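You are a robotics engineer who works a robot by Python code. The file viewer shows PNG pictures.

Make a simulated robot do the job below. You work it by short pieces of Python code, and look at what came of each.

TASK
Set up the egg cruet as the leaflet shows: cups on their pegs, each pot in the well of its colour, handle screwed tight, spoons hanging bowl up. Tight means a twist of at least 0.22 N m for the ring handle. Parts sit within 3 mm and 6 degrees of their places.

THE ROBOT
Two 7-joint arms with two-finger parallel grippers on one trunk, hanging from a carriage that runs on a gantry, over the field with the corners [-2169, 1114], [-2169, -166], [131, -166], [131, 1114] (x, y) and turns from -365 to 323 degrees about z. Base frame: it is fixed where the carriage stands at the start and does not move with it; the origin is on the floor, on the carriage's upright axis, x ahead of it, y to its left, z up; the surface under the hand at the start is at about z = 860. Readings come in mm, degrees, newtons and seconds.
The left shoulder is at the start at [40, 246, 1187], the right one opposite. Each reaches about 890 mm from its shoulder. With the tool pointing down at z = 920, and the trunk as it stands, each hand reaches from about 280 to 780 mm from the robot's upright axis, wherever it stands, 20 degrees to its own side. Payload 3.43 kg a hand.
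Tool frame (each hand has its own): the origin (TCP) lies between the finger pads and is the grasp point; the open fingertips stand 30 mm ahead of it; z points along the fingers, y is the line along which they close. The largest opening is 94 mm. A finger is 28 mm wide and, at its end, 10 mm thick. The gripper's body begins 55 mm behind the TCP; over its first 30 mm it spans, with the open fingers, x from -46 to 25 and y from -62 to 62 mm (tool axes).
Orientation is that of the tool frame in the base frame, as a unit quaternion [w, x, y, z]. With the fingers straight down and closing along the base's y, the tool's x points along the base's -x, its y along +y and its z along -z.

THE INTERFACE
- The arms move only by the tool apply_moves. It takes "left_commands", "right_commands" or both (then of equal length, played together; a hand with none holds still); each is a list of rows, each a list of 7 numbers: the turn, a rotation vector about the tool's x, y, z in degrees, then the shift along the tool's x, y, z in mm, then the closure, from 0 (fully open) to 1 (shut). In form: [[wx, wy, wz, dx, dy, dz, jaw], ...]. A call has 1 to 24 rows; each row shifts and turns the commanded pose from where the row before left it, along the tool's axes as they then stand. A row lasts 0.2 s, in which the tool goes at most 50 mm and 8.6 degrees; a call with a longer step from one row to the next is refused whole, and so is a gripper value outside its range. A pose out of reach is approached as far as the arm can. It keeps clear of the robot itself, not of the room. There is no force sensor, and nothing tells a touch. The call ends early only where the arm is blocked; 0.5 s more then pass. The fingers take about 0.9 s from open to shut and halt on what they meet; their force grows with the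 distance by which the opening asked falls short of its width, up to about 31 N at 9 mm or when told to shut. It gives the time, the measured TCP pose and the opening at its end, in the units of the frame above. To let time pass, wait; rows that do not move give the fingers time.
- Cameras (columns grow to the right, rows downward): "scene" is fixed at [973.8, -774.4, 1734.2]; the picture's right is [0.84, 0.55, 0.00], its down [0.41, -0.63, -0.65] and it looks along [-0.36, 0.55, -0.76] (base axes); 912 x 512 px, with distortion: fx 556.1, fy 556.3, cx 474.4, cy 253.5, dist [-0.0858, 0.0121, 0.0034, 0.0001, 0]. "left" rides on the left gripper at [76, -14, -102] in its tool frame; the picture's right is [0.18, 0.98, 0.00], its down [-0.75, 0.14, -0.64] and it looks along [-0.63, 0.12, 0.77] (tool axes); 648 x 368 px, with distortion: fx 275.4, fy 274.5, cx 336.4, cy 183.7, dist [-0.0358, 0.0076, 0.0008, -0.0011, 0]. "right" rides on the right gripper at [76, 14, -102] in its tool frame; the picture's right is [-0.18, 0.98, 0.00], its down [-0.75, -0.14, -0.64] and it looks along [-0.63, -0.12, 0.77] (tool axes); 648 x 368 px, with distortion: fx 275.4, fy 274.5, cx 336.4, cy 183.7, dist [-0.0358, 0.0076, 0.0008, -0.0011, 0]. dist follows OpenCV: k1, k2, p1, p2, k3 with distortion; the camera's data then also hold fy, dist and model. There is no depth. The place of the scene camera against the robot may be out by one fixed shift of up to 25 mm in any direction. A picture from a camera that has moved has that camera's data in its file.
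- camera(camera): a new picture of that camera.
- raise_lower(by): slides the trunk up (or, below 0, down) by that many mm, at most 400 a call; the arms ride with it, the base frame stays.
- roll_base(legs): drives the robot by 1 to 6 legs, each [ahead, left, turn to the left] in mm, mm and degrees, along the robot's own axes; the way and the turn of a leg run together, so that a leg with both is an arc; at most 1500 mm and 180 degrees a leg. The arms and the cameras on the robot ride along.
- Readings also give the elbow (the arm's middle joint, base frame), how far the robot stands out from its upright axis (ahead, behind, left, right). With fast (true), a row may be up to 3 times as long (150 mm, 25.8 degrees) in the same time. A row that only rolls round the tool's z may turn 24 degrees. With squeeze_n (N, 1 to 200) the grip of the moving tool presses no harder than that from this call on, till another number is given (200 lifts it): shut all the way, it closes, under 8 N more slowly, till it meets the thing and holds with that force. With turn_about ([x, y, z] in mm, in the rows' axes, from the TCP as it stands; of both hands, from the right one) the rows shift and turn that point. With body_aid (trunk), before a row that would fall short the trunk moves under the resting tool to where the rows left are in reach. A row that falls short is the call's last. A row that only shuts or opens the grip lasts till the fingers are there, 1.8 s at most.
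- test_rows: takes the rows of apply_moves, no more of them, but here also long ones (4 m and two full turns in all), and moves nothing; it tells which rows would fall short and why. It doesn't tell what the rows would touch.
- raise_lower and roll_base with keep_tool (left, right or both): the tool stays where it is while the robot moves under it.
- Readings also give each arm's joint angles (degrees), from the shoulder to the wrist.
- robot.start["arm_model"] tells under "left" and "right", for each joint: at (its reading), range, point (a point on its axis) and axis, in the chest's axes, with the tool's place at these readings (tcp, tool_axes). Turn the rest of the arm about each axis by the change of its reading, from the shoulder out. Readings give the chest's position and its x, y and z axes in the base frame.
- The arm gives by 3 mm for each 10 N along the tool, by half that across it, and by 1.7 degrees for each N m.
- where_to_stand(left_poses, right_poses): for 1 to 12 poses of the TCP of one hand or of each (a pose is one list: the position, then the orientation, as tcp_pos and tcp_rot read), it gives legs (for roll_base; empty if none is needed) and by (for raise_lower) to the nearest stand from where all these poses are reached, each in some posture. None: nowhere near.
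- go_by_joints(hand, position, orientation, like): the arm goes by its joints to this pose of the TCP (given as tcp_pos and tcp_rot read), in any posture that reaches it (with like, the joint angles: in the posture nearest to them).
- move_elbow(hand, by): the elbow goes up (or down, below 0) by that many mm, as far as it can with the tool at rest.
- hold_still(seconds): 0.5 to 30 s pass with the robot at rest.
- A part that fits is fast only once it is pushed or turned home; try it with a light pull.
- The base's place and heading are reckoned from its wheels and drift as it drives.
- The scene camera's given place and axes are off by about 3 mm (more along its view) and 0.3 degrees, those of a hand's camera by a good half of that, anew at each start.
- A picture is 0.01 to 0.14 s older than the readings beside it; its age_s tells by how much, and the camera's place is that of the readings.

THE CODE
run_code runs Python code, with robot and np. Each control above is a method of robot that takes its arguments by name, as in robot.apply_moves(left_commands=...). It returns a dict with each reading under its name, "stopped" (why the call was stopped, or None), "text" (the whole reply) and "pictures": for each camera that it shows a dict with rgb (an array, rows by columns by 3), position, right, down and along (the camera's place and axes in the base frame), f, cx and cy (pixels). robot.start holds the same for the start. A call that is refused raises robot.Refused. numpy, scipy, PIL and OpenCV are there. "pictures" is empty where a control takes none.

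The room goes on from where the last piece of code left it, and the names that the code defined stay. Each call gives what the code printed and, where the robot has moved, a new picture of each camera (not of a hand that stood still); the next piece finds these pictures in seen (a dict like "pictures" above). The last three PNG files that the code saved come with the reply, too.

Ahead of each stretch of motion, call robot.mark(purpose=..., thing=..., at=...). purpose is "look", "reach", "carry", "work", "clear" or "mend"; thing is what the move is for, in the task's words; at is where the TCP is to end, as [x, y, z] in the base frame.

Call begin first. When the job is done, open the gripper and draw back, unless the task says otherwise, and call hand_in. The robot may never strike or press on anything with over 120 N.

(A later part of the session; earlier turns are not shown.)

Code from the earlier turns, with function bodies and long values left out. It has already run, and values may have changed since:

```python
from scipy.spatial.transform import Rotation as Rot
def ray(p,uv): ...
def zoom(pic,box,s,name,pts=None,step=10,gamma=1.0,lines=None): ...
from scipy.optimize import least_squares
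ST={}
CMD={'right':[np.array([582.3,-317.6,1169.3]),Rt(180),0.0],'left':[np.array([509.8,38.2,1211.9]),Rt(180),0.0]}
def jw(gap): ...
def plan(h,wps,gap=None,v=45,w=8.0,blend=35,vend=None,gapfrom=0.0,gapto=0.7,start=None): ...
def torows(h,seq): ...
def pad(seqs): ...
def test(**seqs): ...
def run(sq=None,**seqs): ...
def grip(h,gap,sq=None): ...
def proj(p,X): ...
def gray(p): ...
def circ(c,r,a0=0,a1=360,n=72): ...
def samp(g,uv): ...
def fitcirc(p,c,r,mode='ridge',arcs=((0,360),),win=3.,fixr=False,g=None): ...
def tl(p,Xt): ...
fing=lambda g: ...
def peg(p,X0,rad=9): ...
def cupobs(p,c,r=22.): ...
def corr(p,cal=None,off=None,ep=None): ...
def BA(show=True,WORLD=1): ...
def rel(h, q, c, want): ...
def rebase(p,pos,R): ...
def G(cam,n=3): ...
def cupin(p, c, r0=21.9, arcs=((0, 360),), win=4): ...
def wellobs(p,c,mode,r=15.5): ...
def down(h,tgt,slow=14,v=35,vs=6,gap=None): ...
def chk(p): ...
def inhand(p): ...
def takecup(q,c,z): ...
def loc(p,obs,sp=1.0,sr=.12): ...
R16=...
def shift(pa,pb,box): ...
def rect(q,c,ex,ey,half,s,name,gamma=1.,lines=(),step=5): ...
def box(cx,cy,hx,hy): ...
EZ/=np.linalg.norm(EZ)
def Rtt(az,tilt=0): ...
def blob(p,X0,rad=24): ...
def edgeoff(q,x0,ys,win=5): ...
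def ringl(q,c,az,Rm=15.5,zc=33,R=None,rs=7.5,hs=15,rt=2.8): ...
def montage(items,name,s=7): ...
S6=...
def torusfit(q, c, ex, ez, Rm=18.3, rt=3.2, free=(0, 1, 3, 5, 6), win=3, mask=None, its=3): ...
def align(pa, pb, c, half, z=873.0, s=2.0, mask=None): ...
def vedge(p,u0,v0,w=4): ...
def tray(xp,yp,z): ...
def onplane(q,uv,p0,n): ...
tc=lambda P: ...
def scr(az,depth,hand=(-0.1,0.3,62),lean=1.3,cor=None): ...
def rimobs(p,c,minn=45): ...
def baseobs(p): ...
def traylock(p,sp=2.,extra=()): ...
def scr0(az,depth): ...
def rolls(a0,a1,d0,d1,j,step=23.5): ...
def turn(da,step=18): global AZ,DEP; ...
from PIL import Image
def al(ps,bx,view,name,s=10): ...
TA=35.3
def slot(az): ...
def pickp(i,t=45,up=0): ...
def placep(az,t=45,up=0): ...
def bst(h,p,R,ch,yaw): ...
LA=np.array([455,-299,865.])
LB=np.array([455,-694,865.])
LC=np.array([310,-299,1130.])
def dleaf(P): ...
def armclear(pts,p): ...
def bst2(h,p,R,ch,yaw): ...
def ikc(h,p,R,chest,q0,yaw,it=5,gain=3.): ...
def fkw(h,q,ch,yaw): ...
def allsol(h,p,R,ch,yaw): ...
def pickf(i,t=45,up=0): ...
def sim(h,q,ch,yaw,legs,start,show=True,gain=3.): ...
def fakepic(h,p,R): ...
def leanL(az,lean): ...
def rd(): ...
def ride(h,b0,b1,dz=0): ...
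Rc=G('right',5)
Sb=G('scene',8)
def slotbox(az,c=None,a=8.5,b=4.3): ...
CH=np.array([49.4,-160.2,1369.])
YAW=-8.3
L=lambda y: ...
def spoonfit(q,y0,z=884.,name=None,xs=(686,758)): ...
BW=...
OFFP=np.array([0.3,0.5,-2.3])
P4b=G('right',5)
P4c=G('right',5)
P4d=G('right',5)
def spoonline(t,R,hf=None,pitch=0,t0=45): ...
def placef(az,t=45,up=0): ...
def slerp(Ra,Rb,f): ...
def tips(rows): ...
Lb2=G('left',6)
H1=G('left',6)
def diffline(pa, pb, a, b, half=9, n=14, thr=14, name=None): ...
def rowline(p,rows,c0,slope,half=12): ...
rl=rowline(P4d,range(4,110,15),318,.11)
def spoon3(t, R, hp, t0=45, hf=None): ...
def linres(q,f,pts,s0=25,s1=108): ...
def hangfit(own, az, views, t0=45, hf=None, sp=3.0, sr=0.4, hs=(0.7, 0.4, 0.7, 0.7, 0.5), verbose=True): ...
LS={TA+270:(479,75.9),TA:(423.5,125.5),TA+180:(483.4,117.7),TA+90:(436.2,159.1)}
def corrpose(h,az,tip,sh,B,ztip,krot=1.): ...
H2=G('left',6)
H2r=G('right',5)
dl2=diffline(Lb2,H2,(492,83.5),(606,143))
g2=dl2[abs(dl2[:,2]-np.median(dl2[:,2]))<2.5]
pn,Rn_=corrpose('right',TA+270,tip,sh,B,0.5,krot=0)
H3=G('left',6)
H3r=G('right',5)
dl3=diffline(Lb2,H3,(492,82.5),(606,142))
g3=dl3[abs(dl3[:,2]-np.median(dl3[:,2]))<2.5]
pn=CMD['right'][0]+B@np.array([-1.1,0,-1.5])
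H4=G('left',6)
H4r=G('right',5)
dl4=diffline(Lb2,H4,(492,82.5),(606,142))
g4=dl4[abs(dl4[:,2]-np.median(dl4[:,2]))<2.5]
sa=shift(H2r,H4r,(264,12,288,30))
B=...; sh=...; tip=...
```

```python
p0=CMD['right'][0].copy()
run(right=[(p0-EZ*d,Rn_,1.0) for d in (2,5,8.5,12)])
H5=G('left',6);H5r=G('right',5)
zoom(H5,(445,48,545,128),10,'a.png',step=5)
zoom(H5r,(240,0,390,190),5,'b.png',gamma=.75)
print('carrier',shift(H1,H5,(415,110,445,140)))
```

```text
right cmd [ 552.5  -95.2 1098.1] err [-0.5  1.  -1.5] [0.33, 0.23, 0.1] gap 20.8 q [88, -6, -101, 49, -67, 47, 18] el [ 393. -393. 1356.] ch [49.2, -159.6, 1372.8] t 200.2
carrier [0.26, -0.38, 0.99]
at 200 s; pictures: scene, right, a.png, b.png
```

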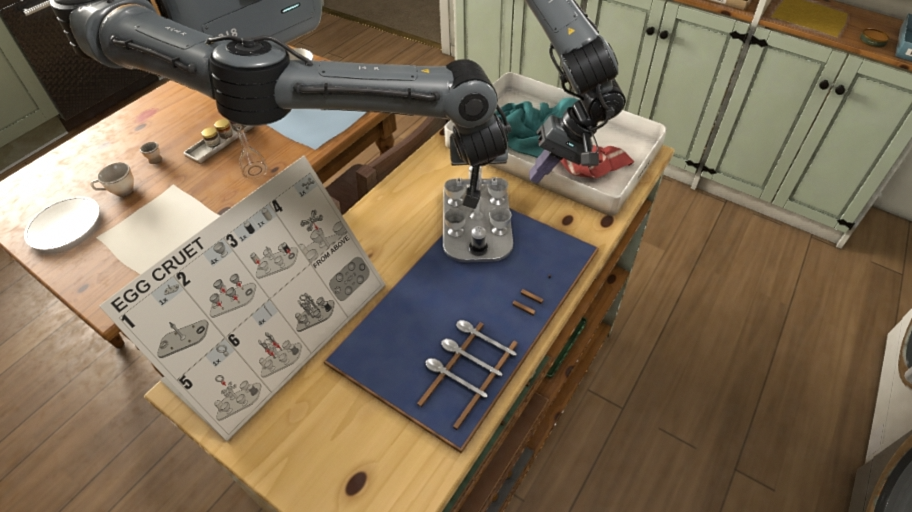

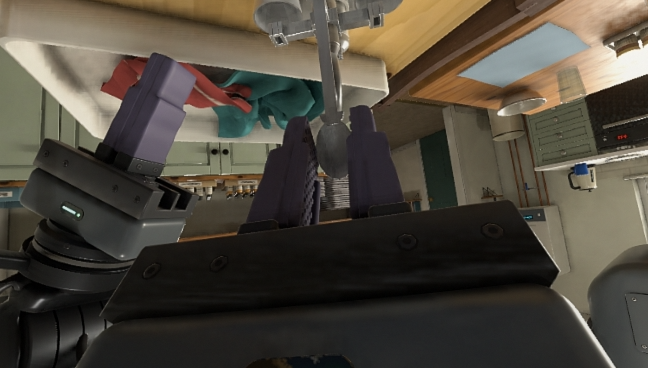

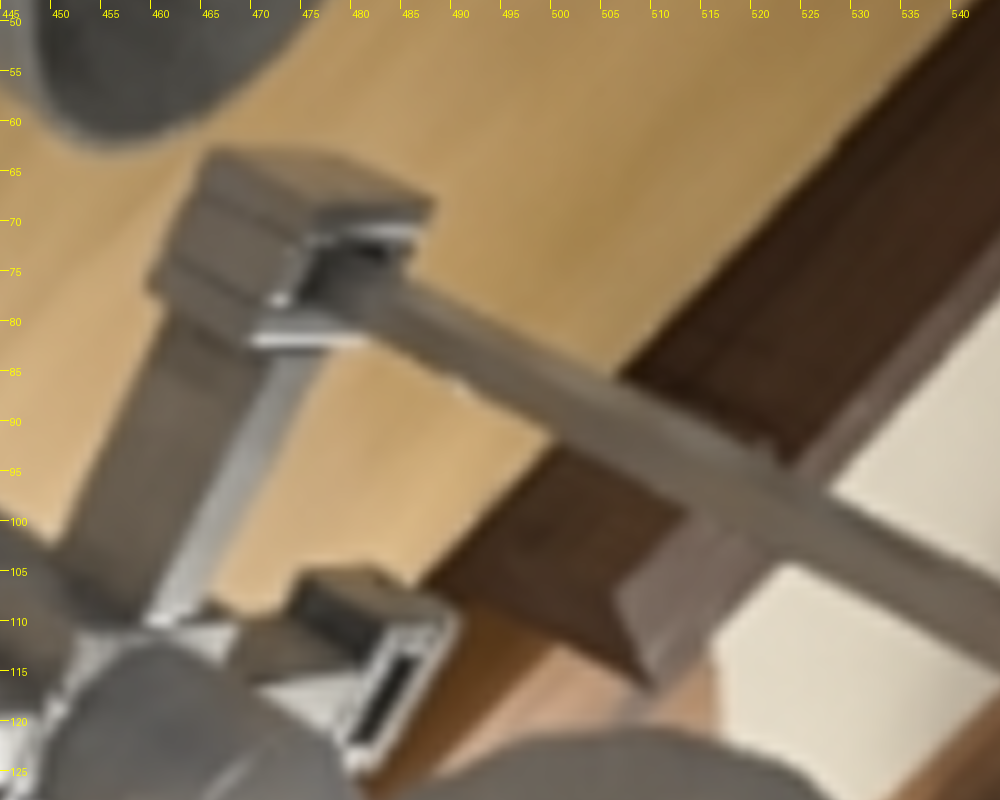

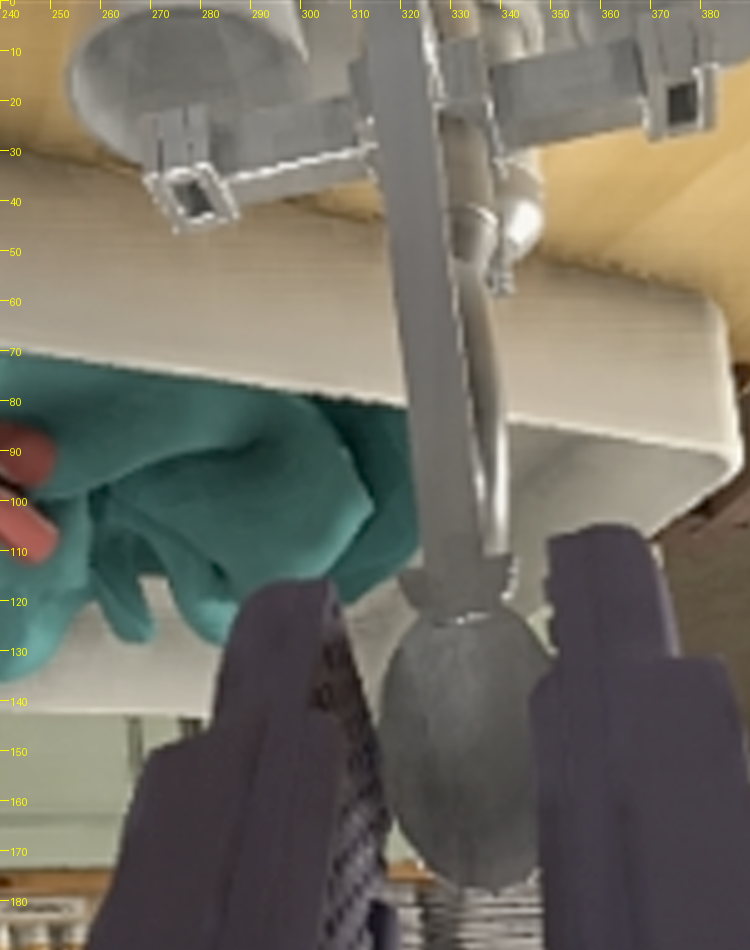

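```python
p0=CMD['right'][0].copy()
run(right=[(p0-EZ*d,Rn_,1.0) for d in (5,14,26,39,51,61,68,72,74.5)])
H6=G('left',6);H6r=G('right',5)
zoom(H6,(400,30,560,150),7,'a.png',step=10)
zoom(H6r,(260,40,410,190),6,'b.png',gamma=.75)
print('carrier',shift(H1,H6,(415,110,445,140)))
```

```text
right cmd [ 553.4  -96.2 1023.6] err [-0.7 -0.2 -1.3] [-0.16, 0.07, 0.1] gap 20.8 q [82, -10, -109, 42, -61, 50, 16] el [ 387. -370. 1315.] ch [48.3, -160.0, 1369.1] t 202.4
carrier [0.24, -0.45, 0.99]
at 202 s; pictures: scene, right, a.png, b.png
```

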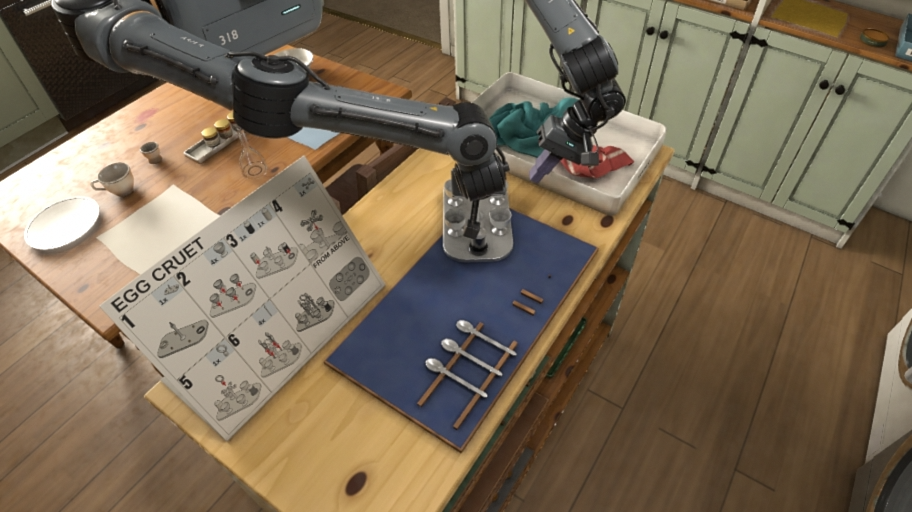

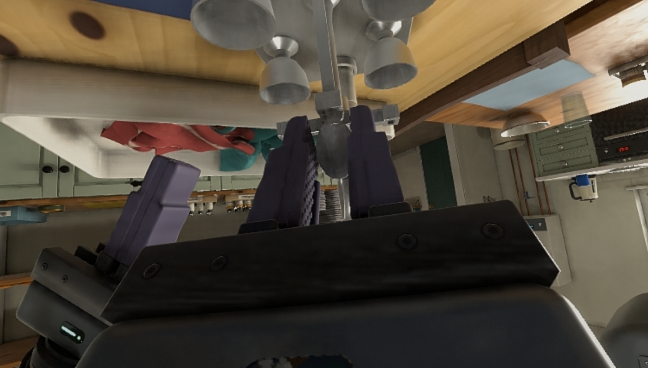

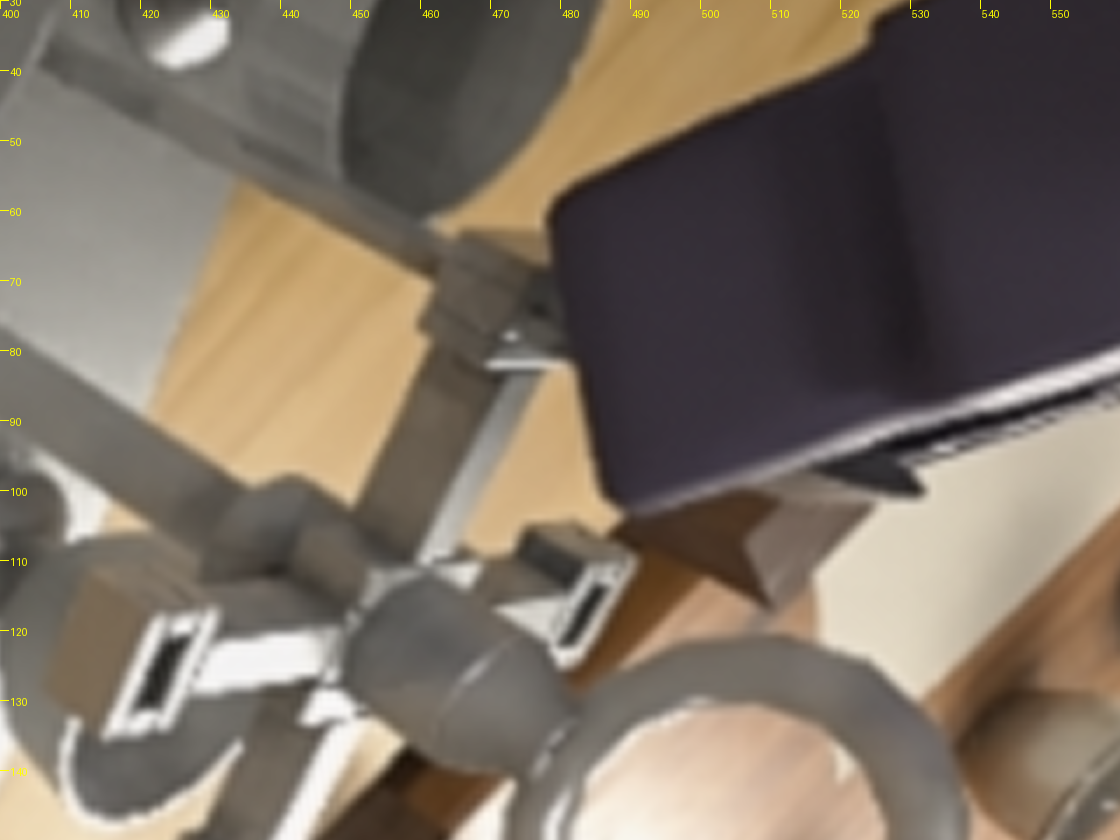

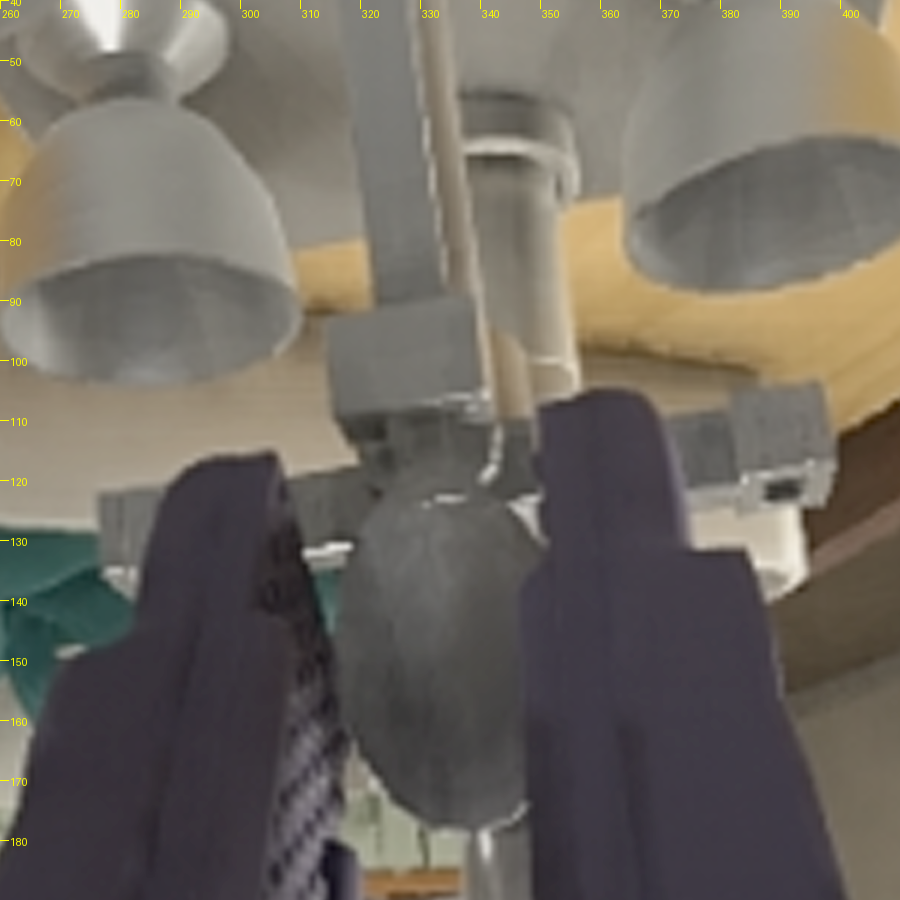

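```python
p0,R0,_=CMD['right'];pb=p0-R0[:,2]*45
pe,Re=pickf(3,up=35);pe=pe-OFFP
wps=[(pb,R0),(np.array([620,-290,1045.]),slerp(R0,Re,.62)),(pe+[-2,8,30],slerp(R0,Re,.97)),(pe,Re)]
rows=plan('right',wps,start=(p0,R0,jw(34)),blend=25)
sim('right',np.array(ST['r']['right_joint angles']),CH,YAW,[('p3',wps)],CMD['right'],gain=2)
r=test(right=rows)
if 'every row' in r['text']:
    robot.mark(purpose='clear',thing='spoon',at=[float(v) for v in pb])
    grip('right',34)
    robot.mark(purpose='reach',thing='spoon',at=[float(v) for v in pickf(3)[0]])
    run(right=rows)
    P3a=G('right',5);H7=G('left',6);S7b=G('scene',8)
    zoom(H7,(380,15,560,195),6,'a.png')
    q=corr(P3a,off=np.r_[0,0,0,OFFP]);E=[BW[3]+[.5+16.6*np.cos(a),11*np.sin(a),0] for a in np.linspace(0,2*np.pi,40)]
    zoom(P3a,(250,0,420,190),6,'b.png',lines=[proj(q,E)])
```

```text
p3: n15 margin 8 err 0.0 leaf 151 q [92, 23, -139, 89, -15, -35, -40] el [ 355. -566. 1356.] wr [ 511. -397. 1078.]
TEST 15 rows: every row is in reach
right cmd [ 553.4  -96.2 1023.6] err [-0.8 -0.1 -1.2] [-0.14, 0.02, 0.25] gap 33.6 q [82, -10, -109, 42, -61, 50, 16] el [ 387. -370. 1315.] ch [48.4, -160.0, 1369.1] t 203.1
right cmd [ 644.9 -397.   943.4] err [ 1.7 -1.4 -2.3] [-0.04, 0.33, 0.11] gap 33.6 q [84, 29, -125, 88, -18, -37, -52] el [ 336. -593. 1321.] ch [48.4, -160.0, 1369.4] t 206.6
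at 207 s; pictures: scene, right, a.png, b.png
```

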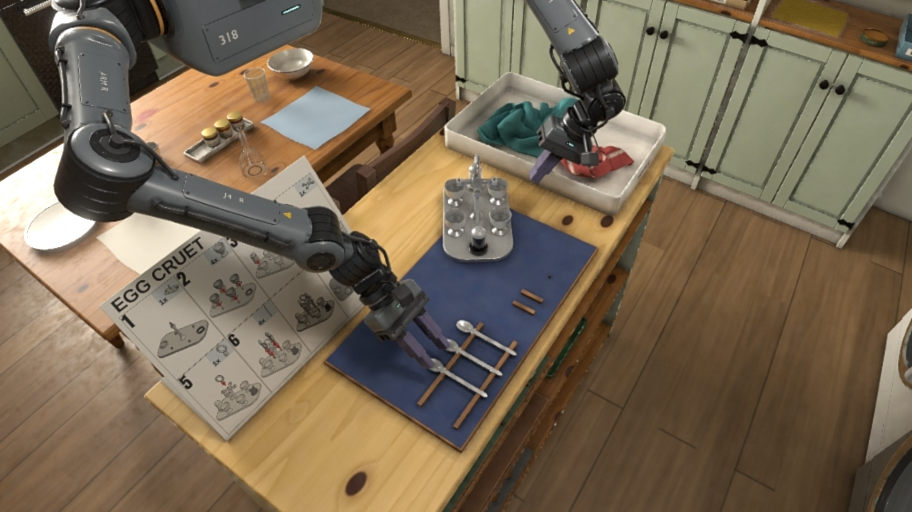

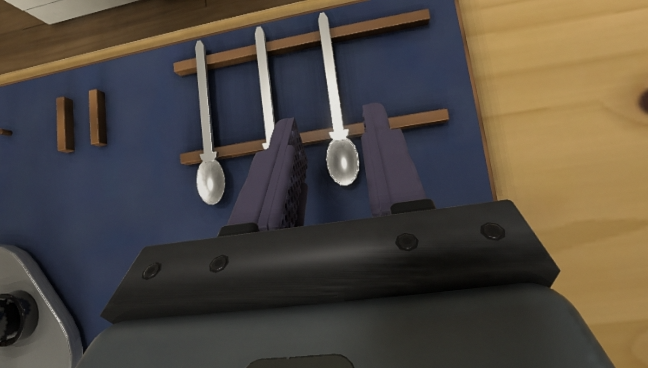

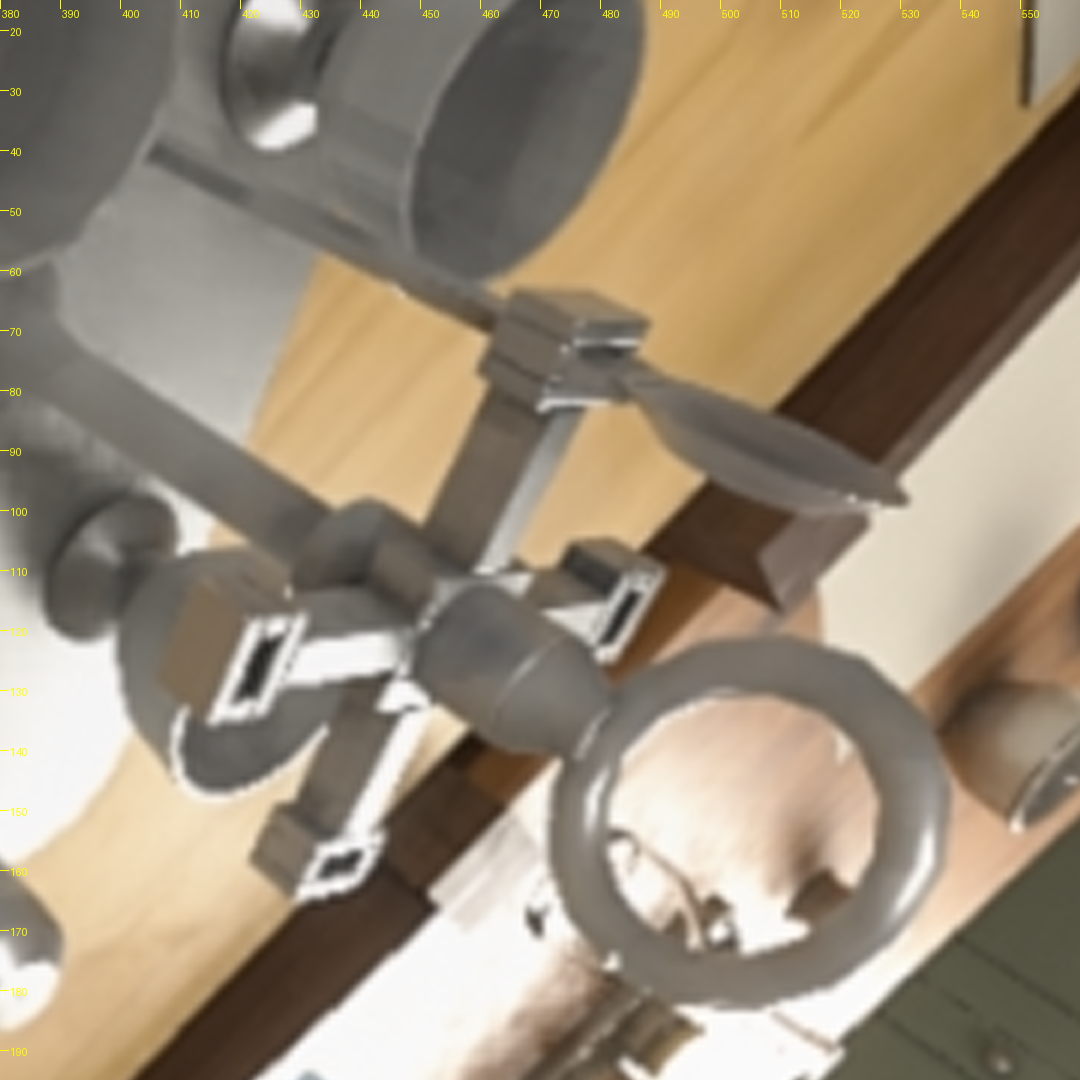

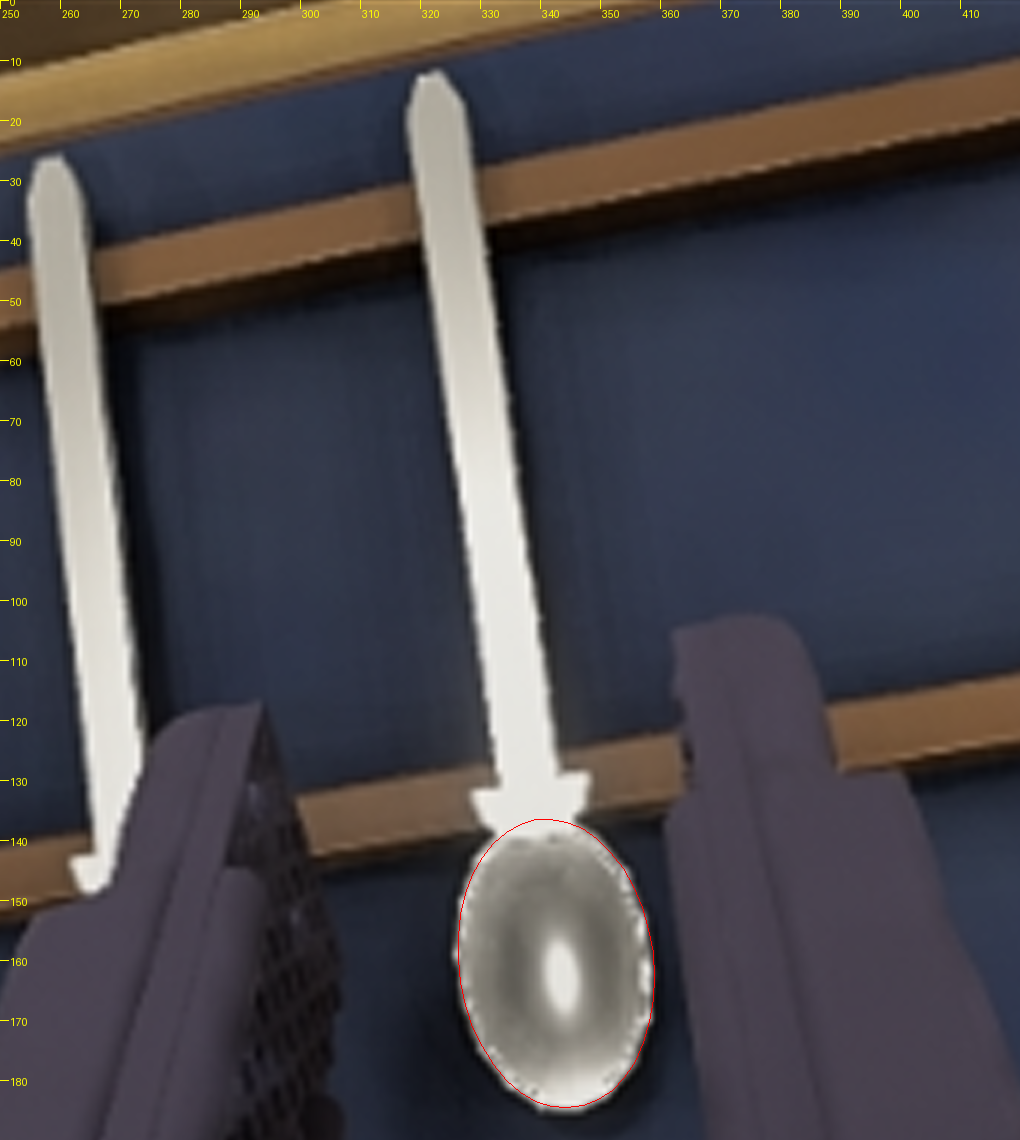

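```python
nL=np.cross(LB-LA,LC-LA);nL/=np.linalg.norm(nL)
def onleaf(q,uv):
    d=ray(q,uv)[0];return q['position']+d*((LA-q['position'])@nL)/(d@nL)
qs=corr(S6);PN={'p6':onleaf(qs,(279,352)),'fin':onleaf(qs,(314,312)),'above':onleaf(qs,(349,278))}
print({k:np.round(v) for k,v in PN.items()})
for k,v in list(globals().items()):
    if isinstance(v,dict) and 'rgb' in v and v.get('cam') in('left','right') and 'tcp' in v:
        try: q=corr(v)
        except Exception: continue
        s=''
        for n,P in PN.items():
            d=P-q['position']
            if d@q['along']>0:
                uv=proj(q,P)[0]
                if 0<uv[0]<648 and 0<uv[1]<368 and np.linalg.norm(d)<450 and (uv[1]<205 or uv[0]<110 or uv[0]>560): s+=f' {n}:{np.round(uv).astype(int).tolist()} d{np.linalg.norm(d):.0f} c{abs(d@nL)/np.linalg.norm(d):.2f}'
        if s: print(k,s)
```

```text
{'p6': array([ 428., -537.,  914.]), 'fin': array([ 425., -444.,  920.]), 'above': array([ 425., -349.,  919.])}
R16  above:[629, 99] d244 c0.48
R29  above:[2, 48] d427 c0.35
R32  above:[585, 184] d422 c0.61
Rc  above:[370, 122] d415 c0.53
at 207 s; pictures: none, as the robot has not moved
```

```python
zoom(R16,(560,40,648,170),8,'a.png')
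Sx=G('scene',12)
e2=(LC-LA)/np.linalg.norm(LC-LA)
rect(corr(Sb),(PN['p6']+PN['above'])/2+e2*10,[0,1,0],e2,(150,65),5.5,'b.png',step=50)
zoom(Rc,(345,80,400,160),12,'c.png')
```

```text
at 207 s; pictures: a.png, b.png, c.png
```

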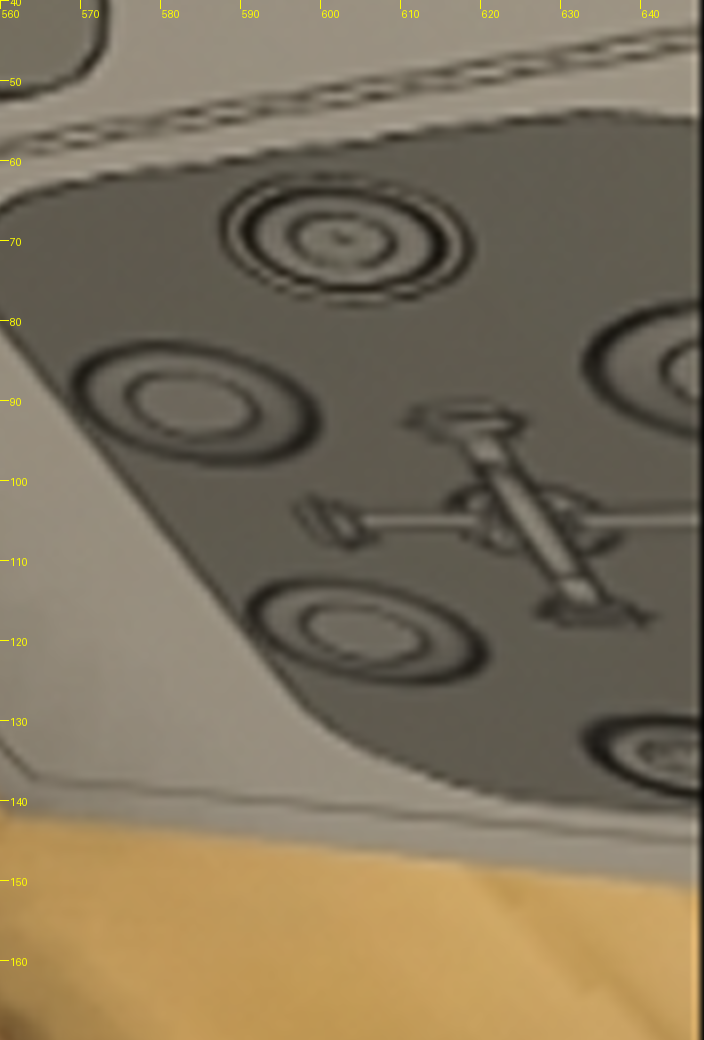

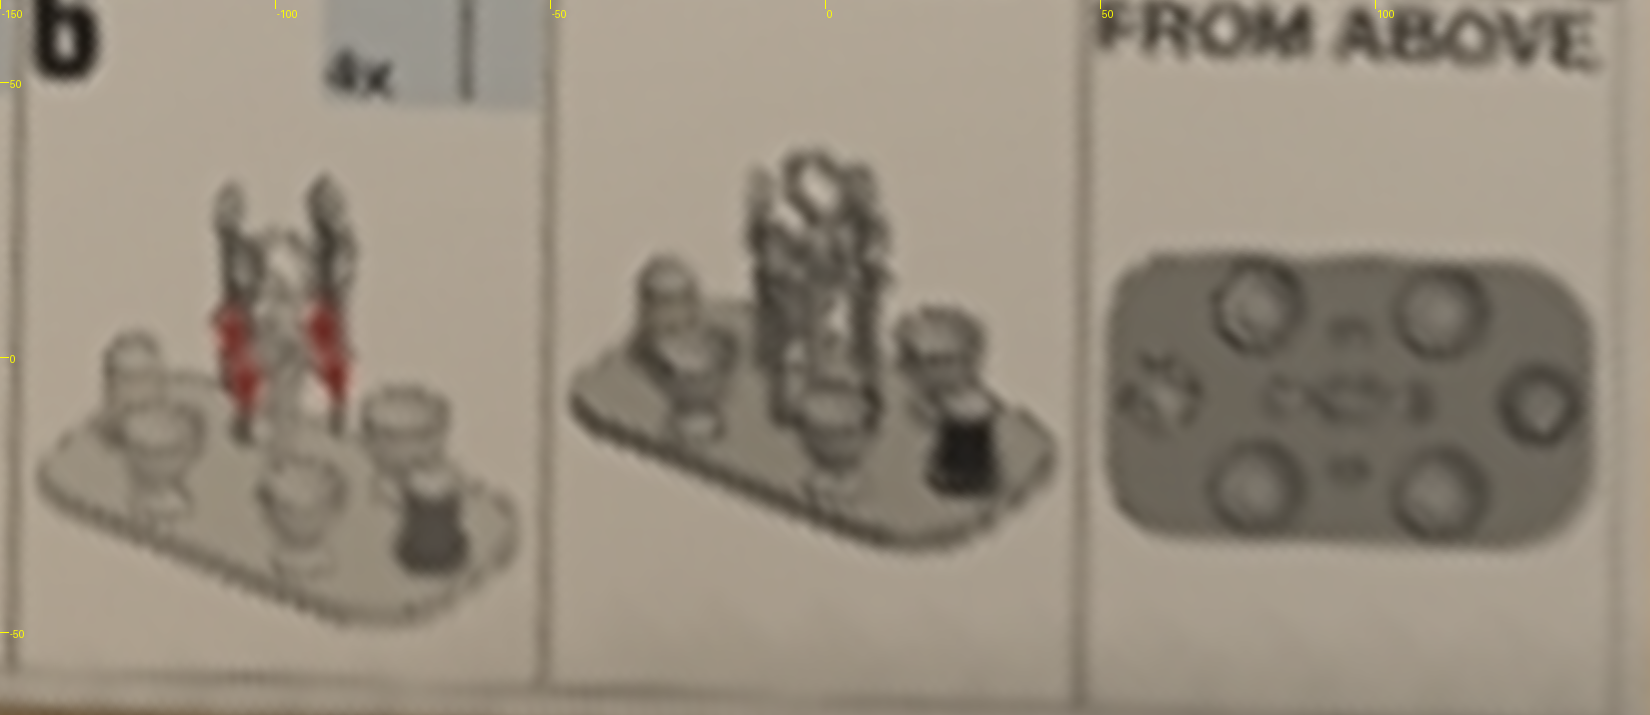

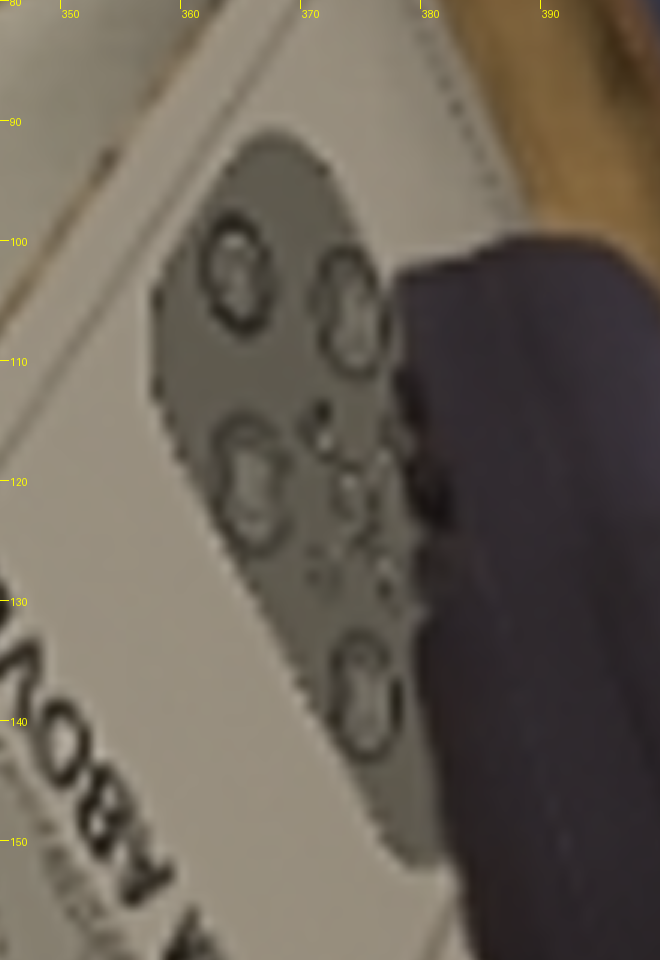

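```python
q=corr(R16);c=onleaf(q,(625.5,104.5))
raw=rect(q,c,[0,1,0],e2,(28,28),18,None)
g=raw.astype(float).mean(2);g=np.clip((g-40)/(135-40)*255,0,255).astype(np.uint8);Image.fromarray(g).save('a.png')
```

```text
at 207 s; pictures: a.png
```

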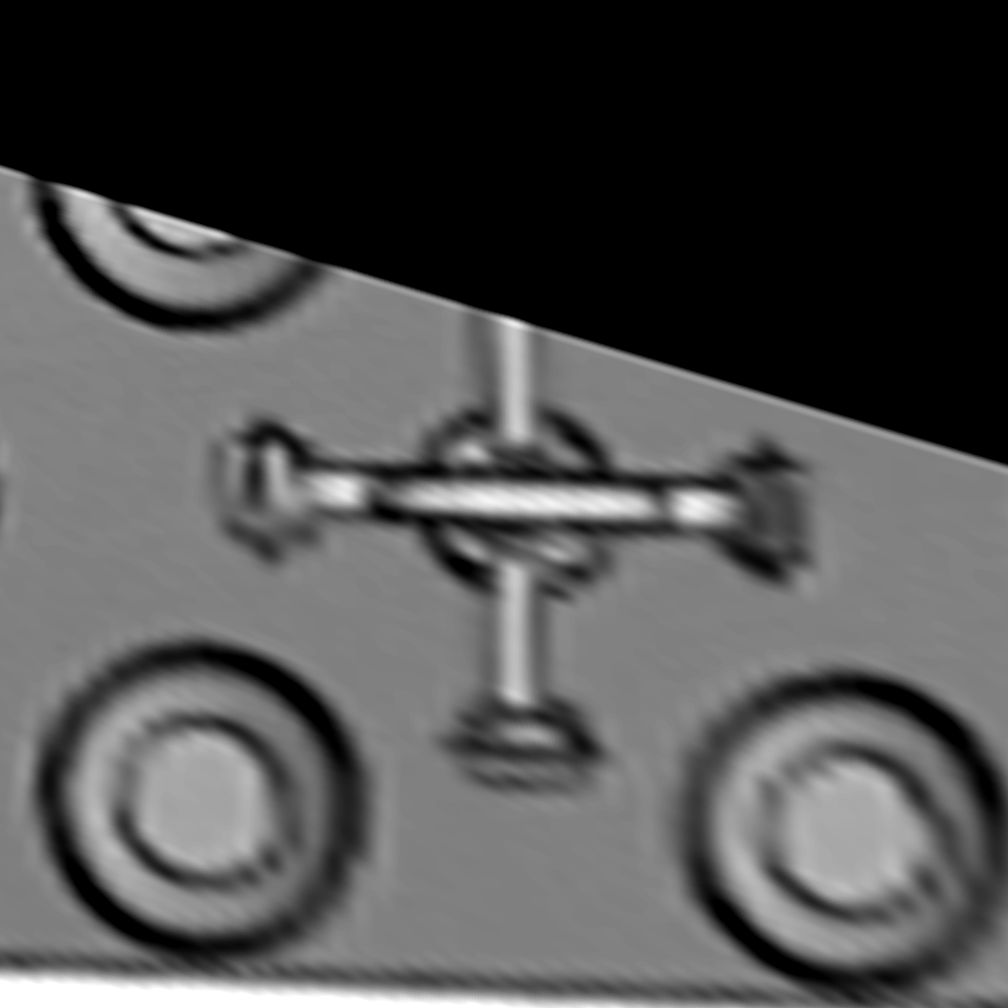

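```python
p,R=pickf(3);tgt=p-OFFP
robot.mark(purpose='reach',thing='spoon',at=[float(v) for v in tgt])
run(right=down('right',tgt,gap=33.9))
P3b=G('right',5)
q=corr(P3b,off=np.r_[0,0,0,OFFP])
print('vs first',shift(P4b,P3b,(314,106,358,184)))
sh_=shift(P4b,P3b,(314,106,358,184))
if abs(sh_[0])<4 and abs(sh_[1])<3:
    grip('right',0,sq=7)
P3c=G('right',5);print('vs first closed',shift(P4c,P3c,(318,108,345,135)))
zoom(P3c,(260,0,410,210),5,'a.png',lines=[proj(q,E)],gamma=.75)
```

```text
right cmd [ 644.9 -397.   908.4] err [-0.1 -0.5 -1.8] [0.17, 0.33, 0.19] gap 33.6 q [78, 28, -124, 83, -14, -36, -56] el [ 330. -588. 1290.] ch [48.4, -160.0, 1369.5] t 208.2
vs first [-1.27, 0.67, 0.99]
right cmd [ 644.9 -397.   908.4] err [-0.2 -0.6 -2. ] [0.17, 0.33, 0.19] gap 20.8 q [78, 28, -124, 83, -14, -36, -56] el [ 330. -588. 1290.] ch [48.4, -160.0, 1369.4] t 209.7
vs first closed [-0.4, 0.69, 0.98]
at 210 s; pictures: scene, right, a.png
```

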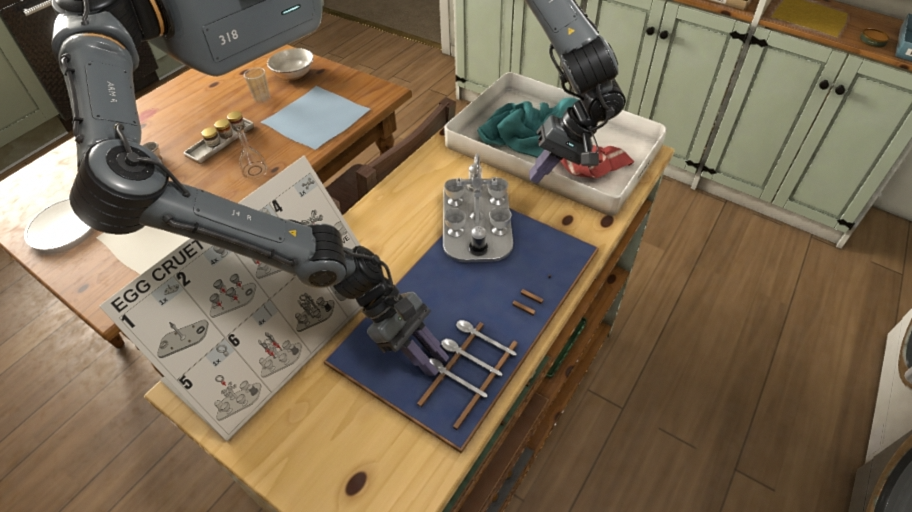

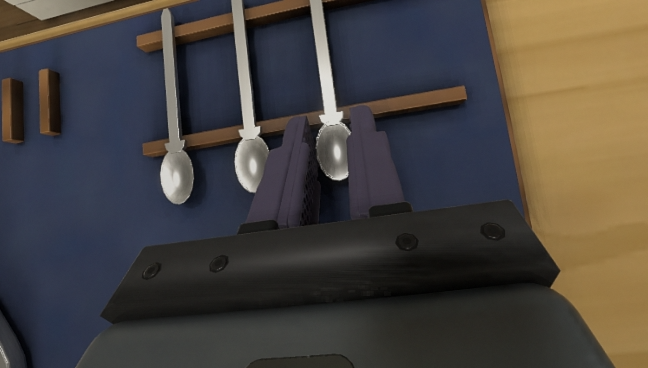

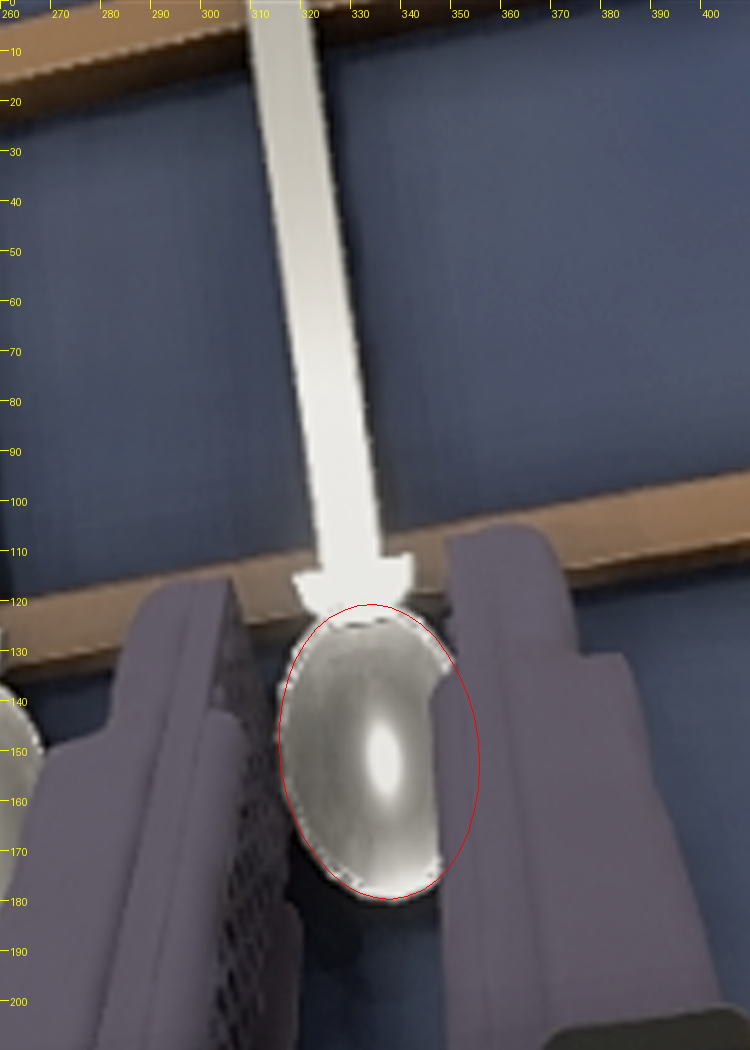

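```python
rl3=rowline(P3c,[22,34,49,64,79,94],316,.13);print(np.round(rl3,1).tolist())
def inhand(pic,rl_,sh_,hf=None,pitch=.65):
    q=corr(pic)
    def r(x):
        f=spoon3(*q['tcp'],np.r_[x[0]*.707+.25,x[1],x[0]*.707+.3,pitch,x[2]],45,hf);return np.r_[linres(q,f,rl_),proj(q,f(21.6))[0]-sh_,x[1]/.5]
    x=least_squares(r,np.zeros(3)).x;return np.r_[x[0]*.707+.25,x[1],x[0]*.707+.3,pitch,x[2]]
SH3=np.array([331,112.8])+[-.4,.69]
hp=inhand(P3c,rl3,SH3);print(hp.round(2).tolist(),inhand(P4d,rl,(331,112.8)).round(2).tolist())
def placeh(az,hp,ztip,hf=None):
    R=Rtt(az,-45);f=spoon3(np.zeros(3),R,hp,45,hf);d=f(0)[0]-f(110.)[0];d/=np.linalg.norm(d);R=Rot.from_rotvec(np.cross(d,EZ)).as_matrix()@R
    return slot(az)+EZ*ztip-spoon3(np.zeros(3),R,hp,45,hf)(110.)[0],R
pe,Re=placeh(TA+180,hp,7);pe=pe-np.array([-.8,1.8,-.5]);p0,R0,_=CMD['right']
wps=[(p0+[0,0,45],R0),(np.array([590,-300,1075.]),slerp(R0,Re,.35)),(pe+[-14,-45,25],slerp(R0,Re,.93)),(pe,Re)]
rows=plan('right',wps,vend=.25,blend=25);tips(rows)
sim('right',np.array(ST['r']['right_joint angles']),CH,YAW,[('215',wps)],CMD['right'],gain=2)
r=test(right=rows)
```

```text
[[318.1, 22.0, 12.6], [319.6, 34.0, 12.1], [321.7, 49.0, 12.1], [324.0, 64.0, 12.9], [326.0, 79.0, 12.8], [327.9, 94.0, 12.6]]
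[0.02, -0.01, 0.07, 0.65, -0.05] [0.27, -0.08, 0.32, 0.65, 0.98]
   tcp [ 645. -397.  927.] tip [ 766. -397.  905.] cam [ 626. -397. 1053.]
   tcp [ 640. -388.  963.] tip [ 760. -394.  938.] cam [ 624. -395. 1089.]
   tcp [ 632. -374.  982.] tip [ 751. -389.  952.] cam [ 618. -391. 1107.]
   tcp [ 624. -361.  999.] tip [ 740. -383.  965.] cam [ 612. -388. 1123.]
   tcp [ 616. -347. 1017.] tip [ 729. -377.  976.] cam [ 605. -384. 1138.]
   tcp [ 609. -333. 1034.] tip [ 716. -369.  987.] cam [ 596. -380. 1151.]
   tcp [ 601. -319. 1051.] tip [ 703. -360.  998.] cam [ 587. -376. 1164.]
   tcp [ 592. -305. 1067.] tip [ 689. -350. 1007.] cam [ 576. -371. 1175.]
   tcp [ 582. -290. 1078.] tip [ 673. -339. 1011.] cam [ 563. -364. 1180.]
   tcp [ 571. -275. 1085.] tip [ 655. -325. 1010.] cam [ 547. -356. 1180.]
   tcp [ 560. -260. 1090.] tip [ 637. -311. 1009.] cam [ 530. -347. 1178.]
   tcp [ 548. -245. 1096.] tip [ 618. -295. 1008.] cam [ 513. -337. 1177.]
   tcp [ 537. -230. 1102.] tip [ 600. -277. 1007.] cam [ 495. -326. 1175.]
   tcp [ 525. -215. 1108.] tip [ 581. -259. 1007.] cam [ 476. -313. 1173.]
   tcp [ 514. -200. 1114.] tip [ 563. -239. 1008.] cam [ 457. -299. 1171.]
   tcp [ 502. -185. 1119.] tip [ 545. -218. 1009.] cam [ 438. -283. 1170.]
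   tcp [ 491. -170. 1125.] tip [ 527. -197. 1011.] cam [ 419. -266. 1168.]
   tcp [ 479. -155. 1131.] tip [ 510. -174. 1014.] cam [ 400. -248. 1168.]
   tcp [ 468. -140. 1136.] tip [ 494. -151. 1017.] cam [ 381. -228. 1167.]
   tcp [ 462. -123. 1137.] tip [ 484. -124. 1016.] cam [ 368. -205. 1162.]
   tcp [ 464. -104. 1129.] tip [ 484.  -99. 1008.] cam [ 366. -181. 1152.]
   tcp [ 469.  -89. 1121.] tip [ 488.  -80. 1000.] cam [ 367. -163. 1141.]
   tcp [ 471.  -82. 1117.] tip [489. -70. 996.] cam [ 368. -154. 1137.]
  215: n22 margin 7 err 0.0 leaf 128 q [74, 8, -84, 114, -70, -50, 135] el [ 375. -476. 1280.] wr [ 361. -157. 1253.]
TEST 23 rows: every row is in reach
at 210 s; pictures: scene
```

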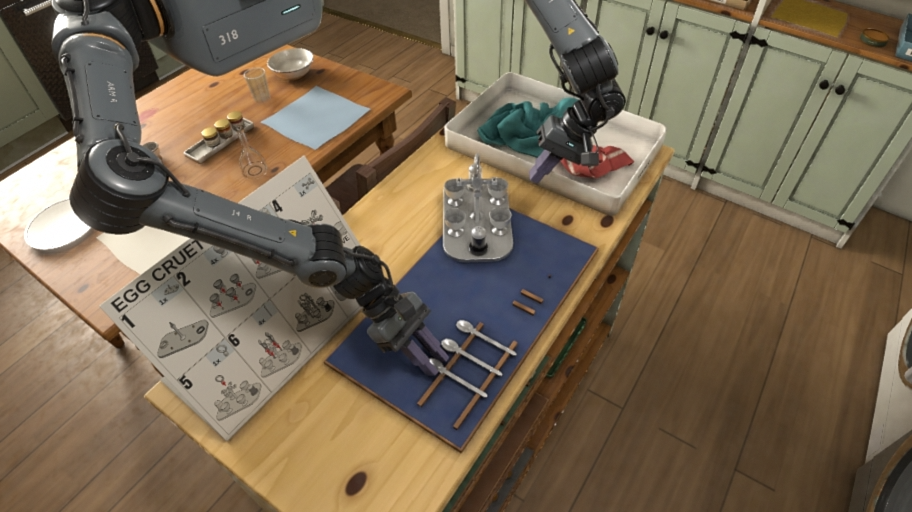

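```python
robot.mark(purpose='carry',thing='spoon',at=[float(v) for v in placef(TA+180)[0]])
Lref=G('left',6);Sref=G('scene',10)
run(sq=10,right=rows)
J1=G('left',6);J1s=G('scene',10);J1r=G('right',5)
f=spoon3(*J1r['tcp'],hp);SL=f(np.array([21.6,110.]))
q=corr(J1);zoom(J1,(460,85,648,215),6,'a.png',pts=proj(q,SL))
q=corr(J1s);zoom(J1s,(435,125,485,195),15,'b.png',pts=proj(q,SL),step=5)
q=corr(J1r);zoom(J1r,(240,0,400,190),6,'c.png',pts=proj(q,SL),lines=[proj(q,slotbox(TA+90*k)) for k in range(4)],gamma=.75)
```

```text
right cmd [ 471.   -81.6 1117.1] err [ 1.5  0.9 -1.9] [-0.16, 0.19, 0.01] gap 20.7 q [79, 8, -89, 114, -66, -48, 137] el [ 382. -474. 1307.] ch [48.4, -160.0, 1368.7] t 214.7
at 215 s; pictures: scene, right, a.png, b.png, c.png
```

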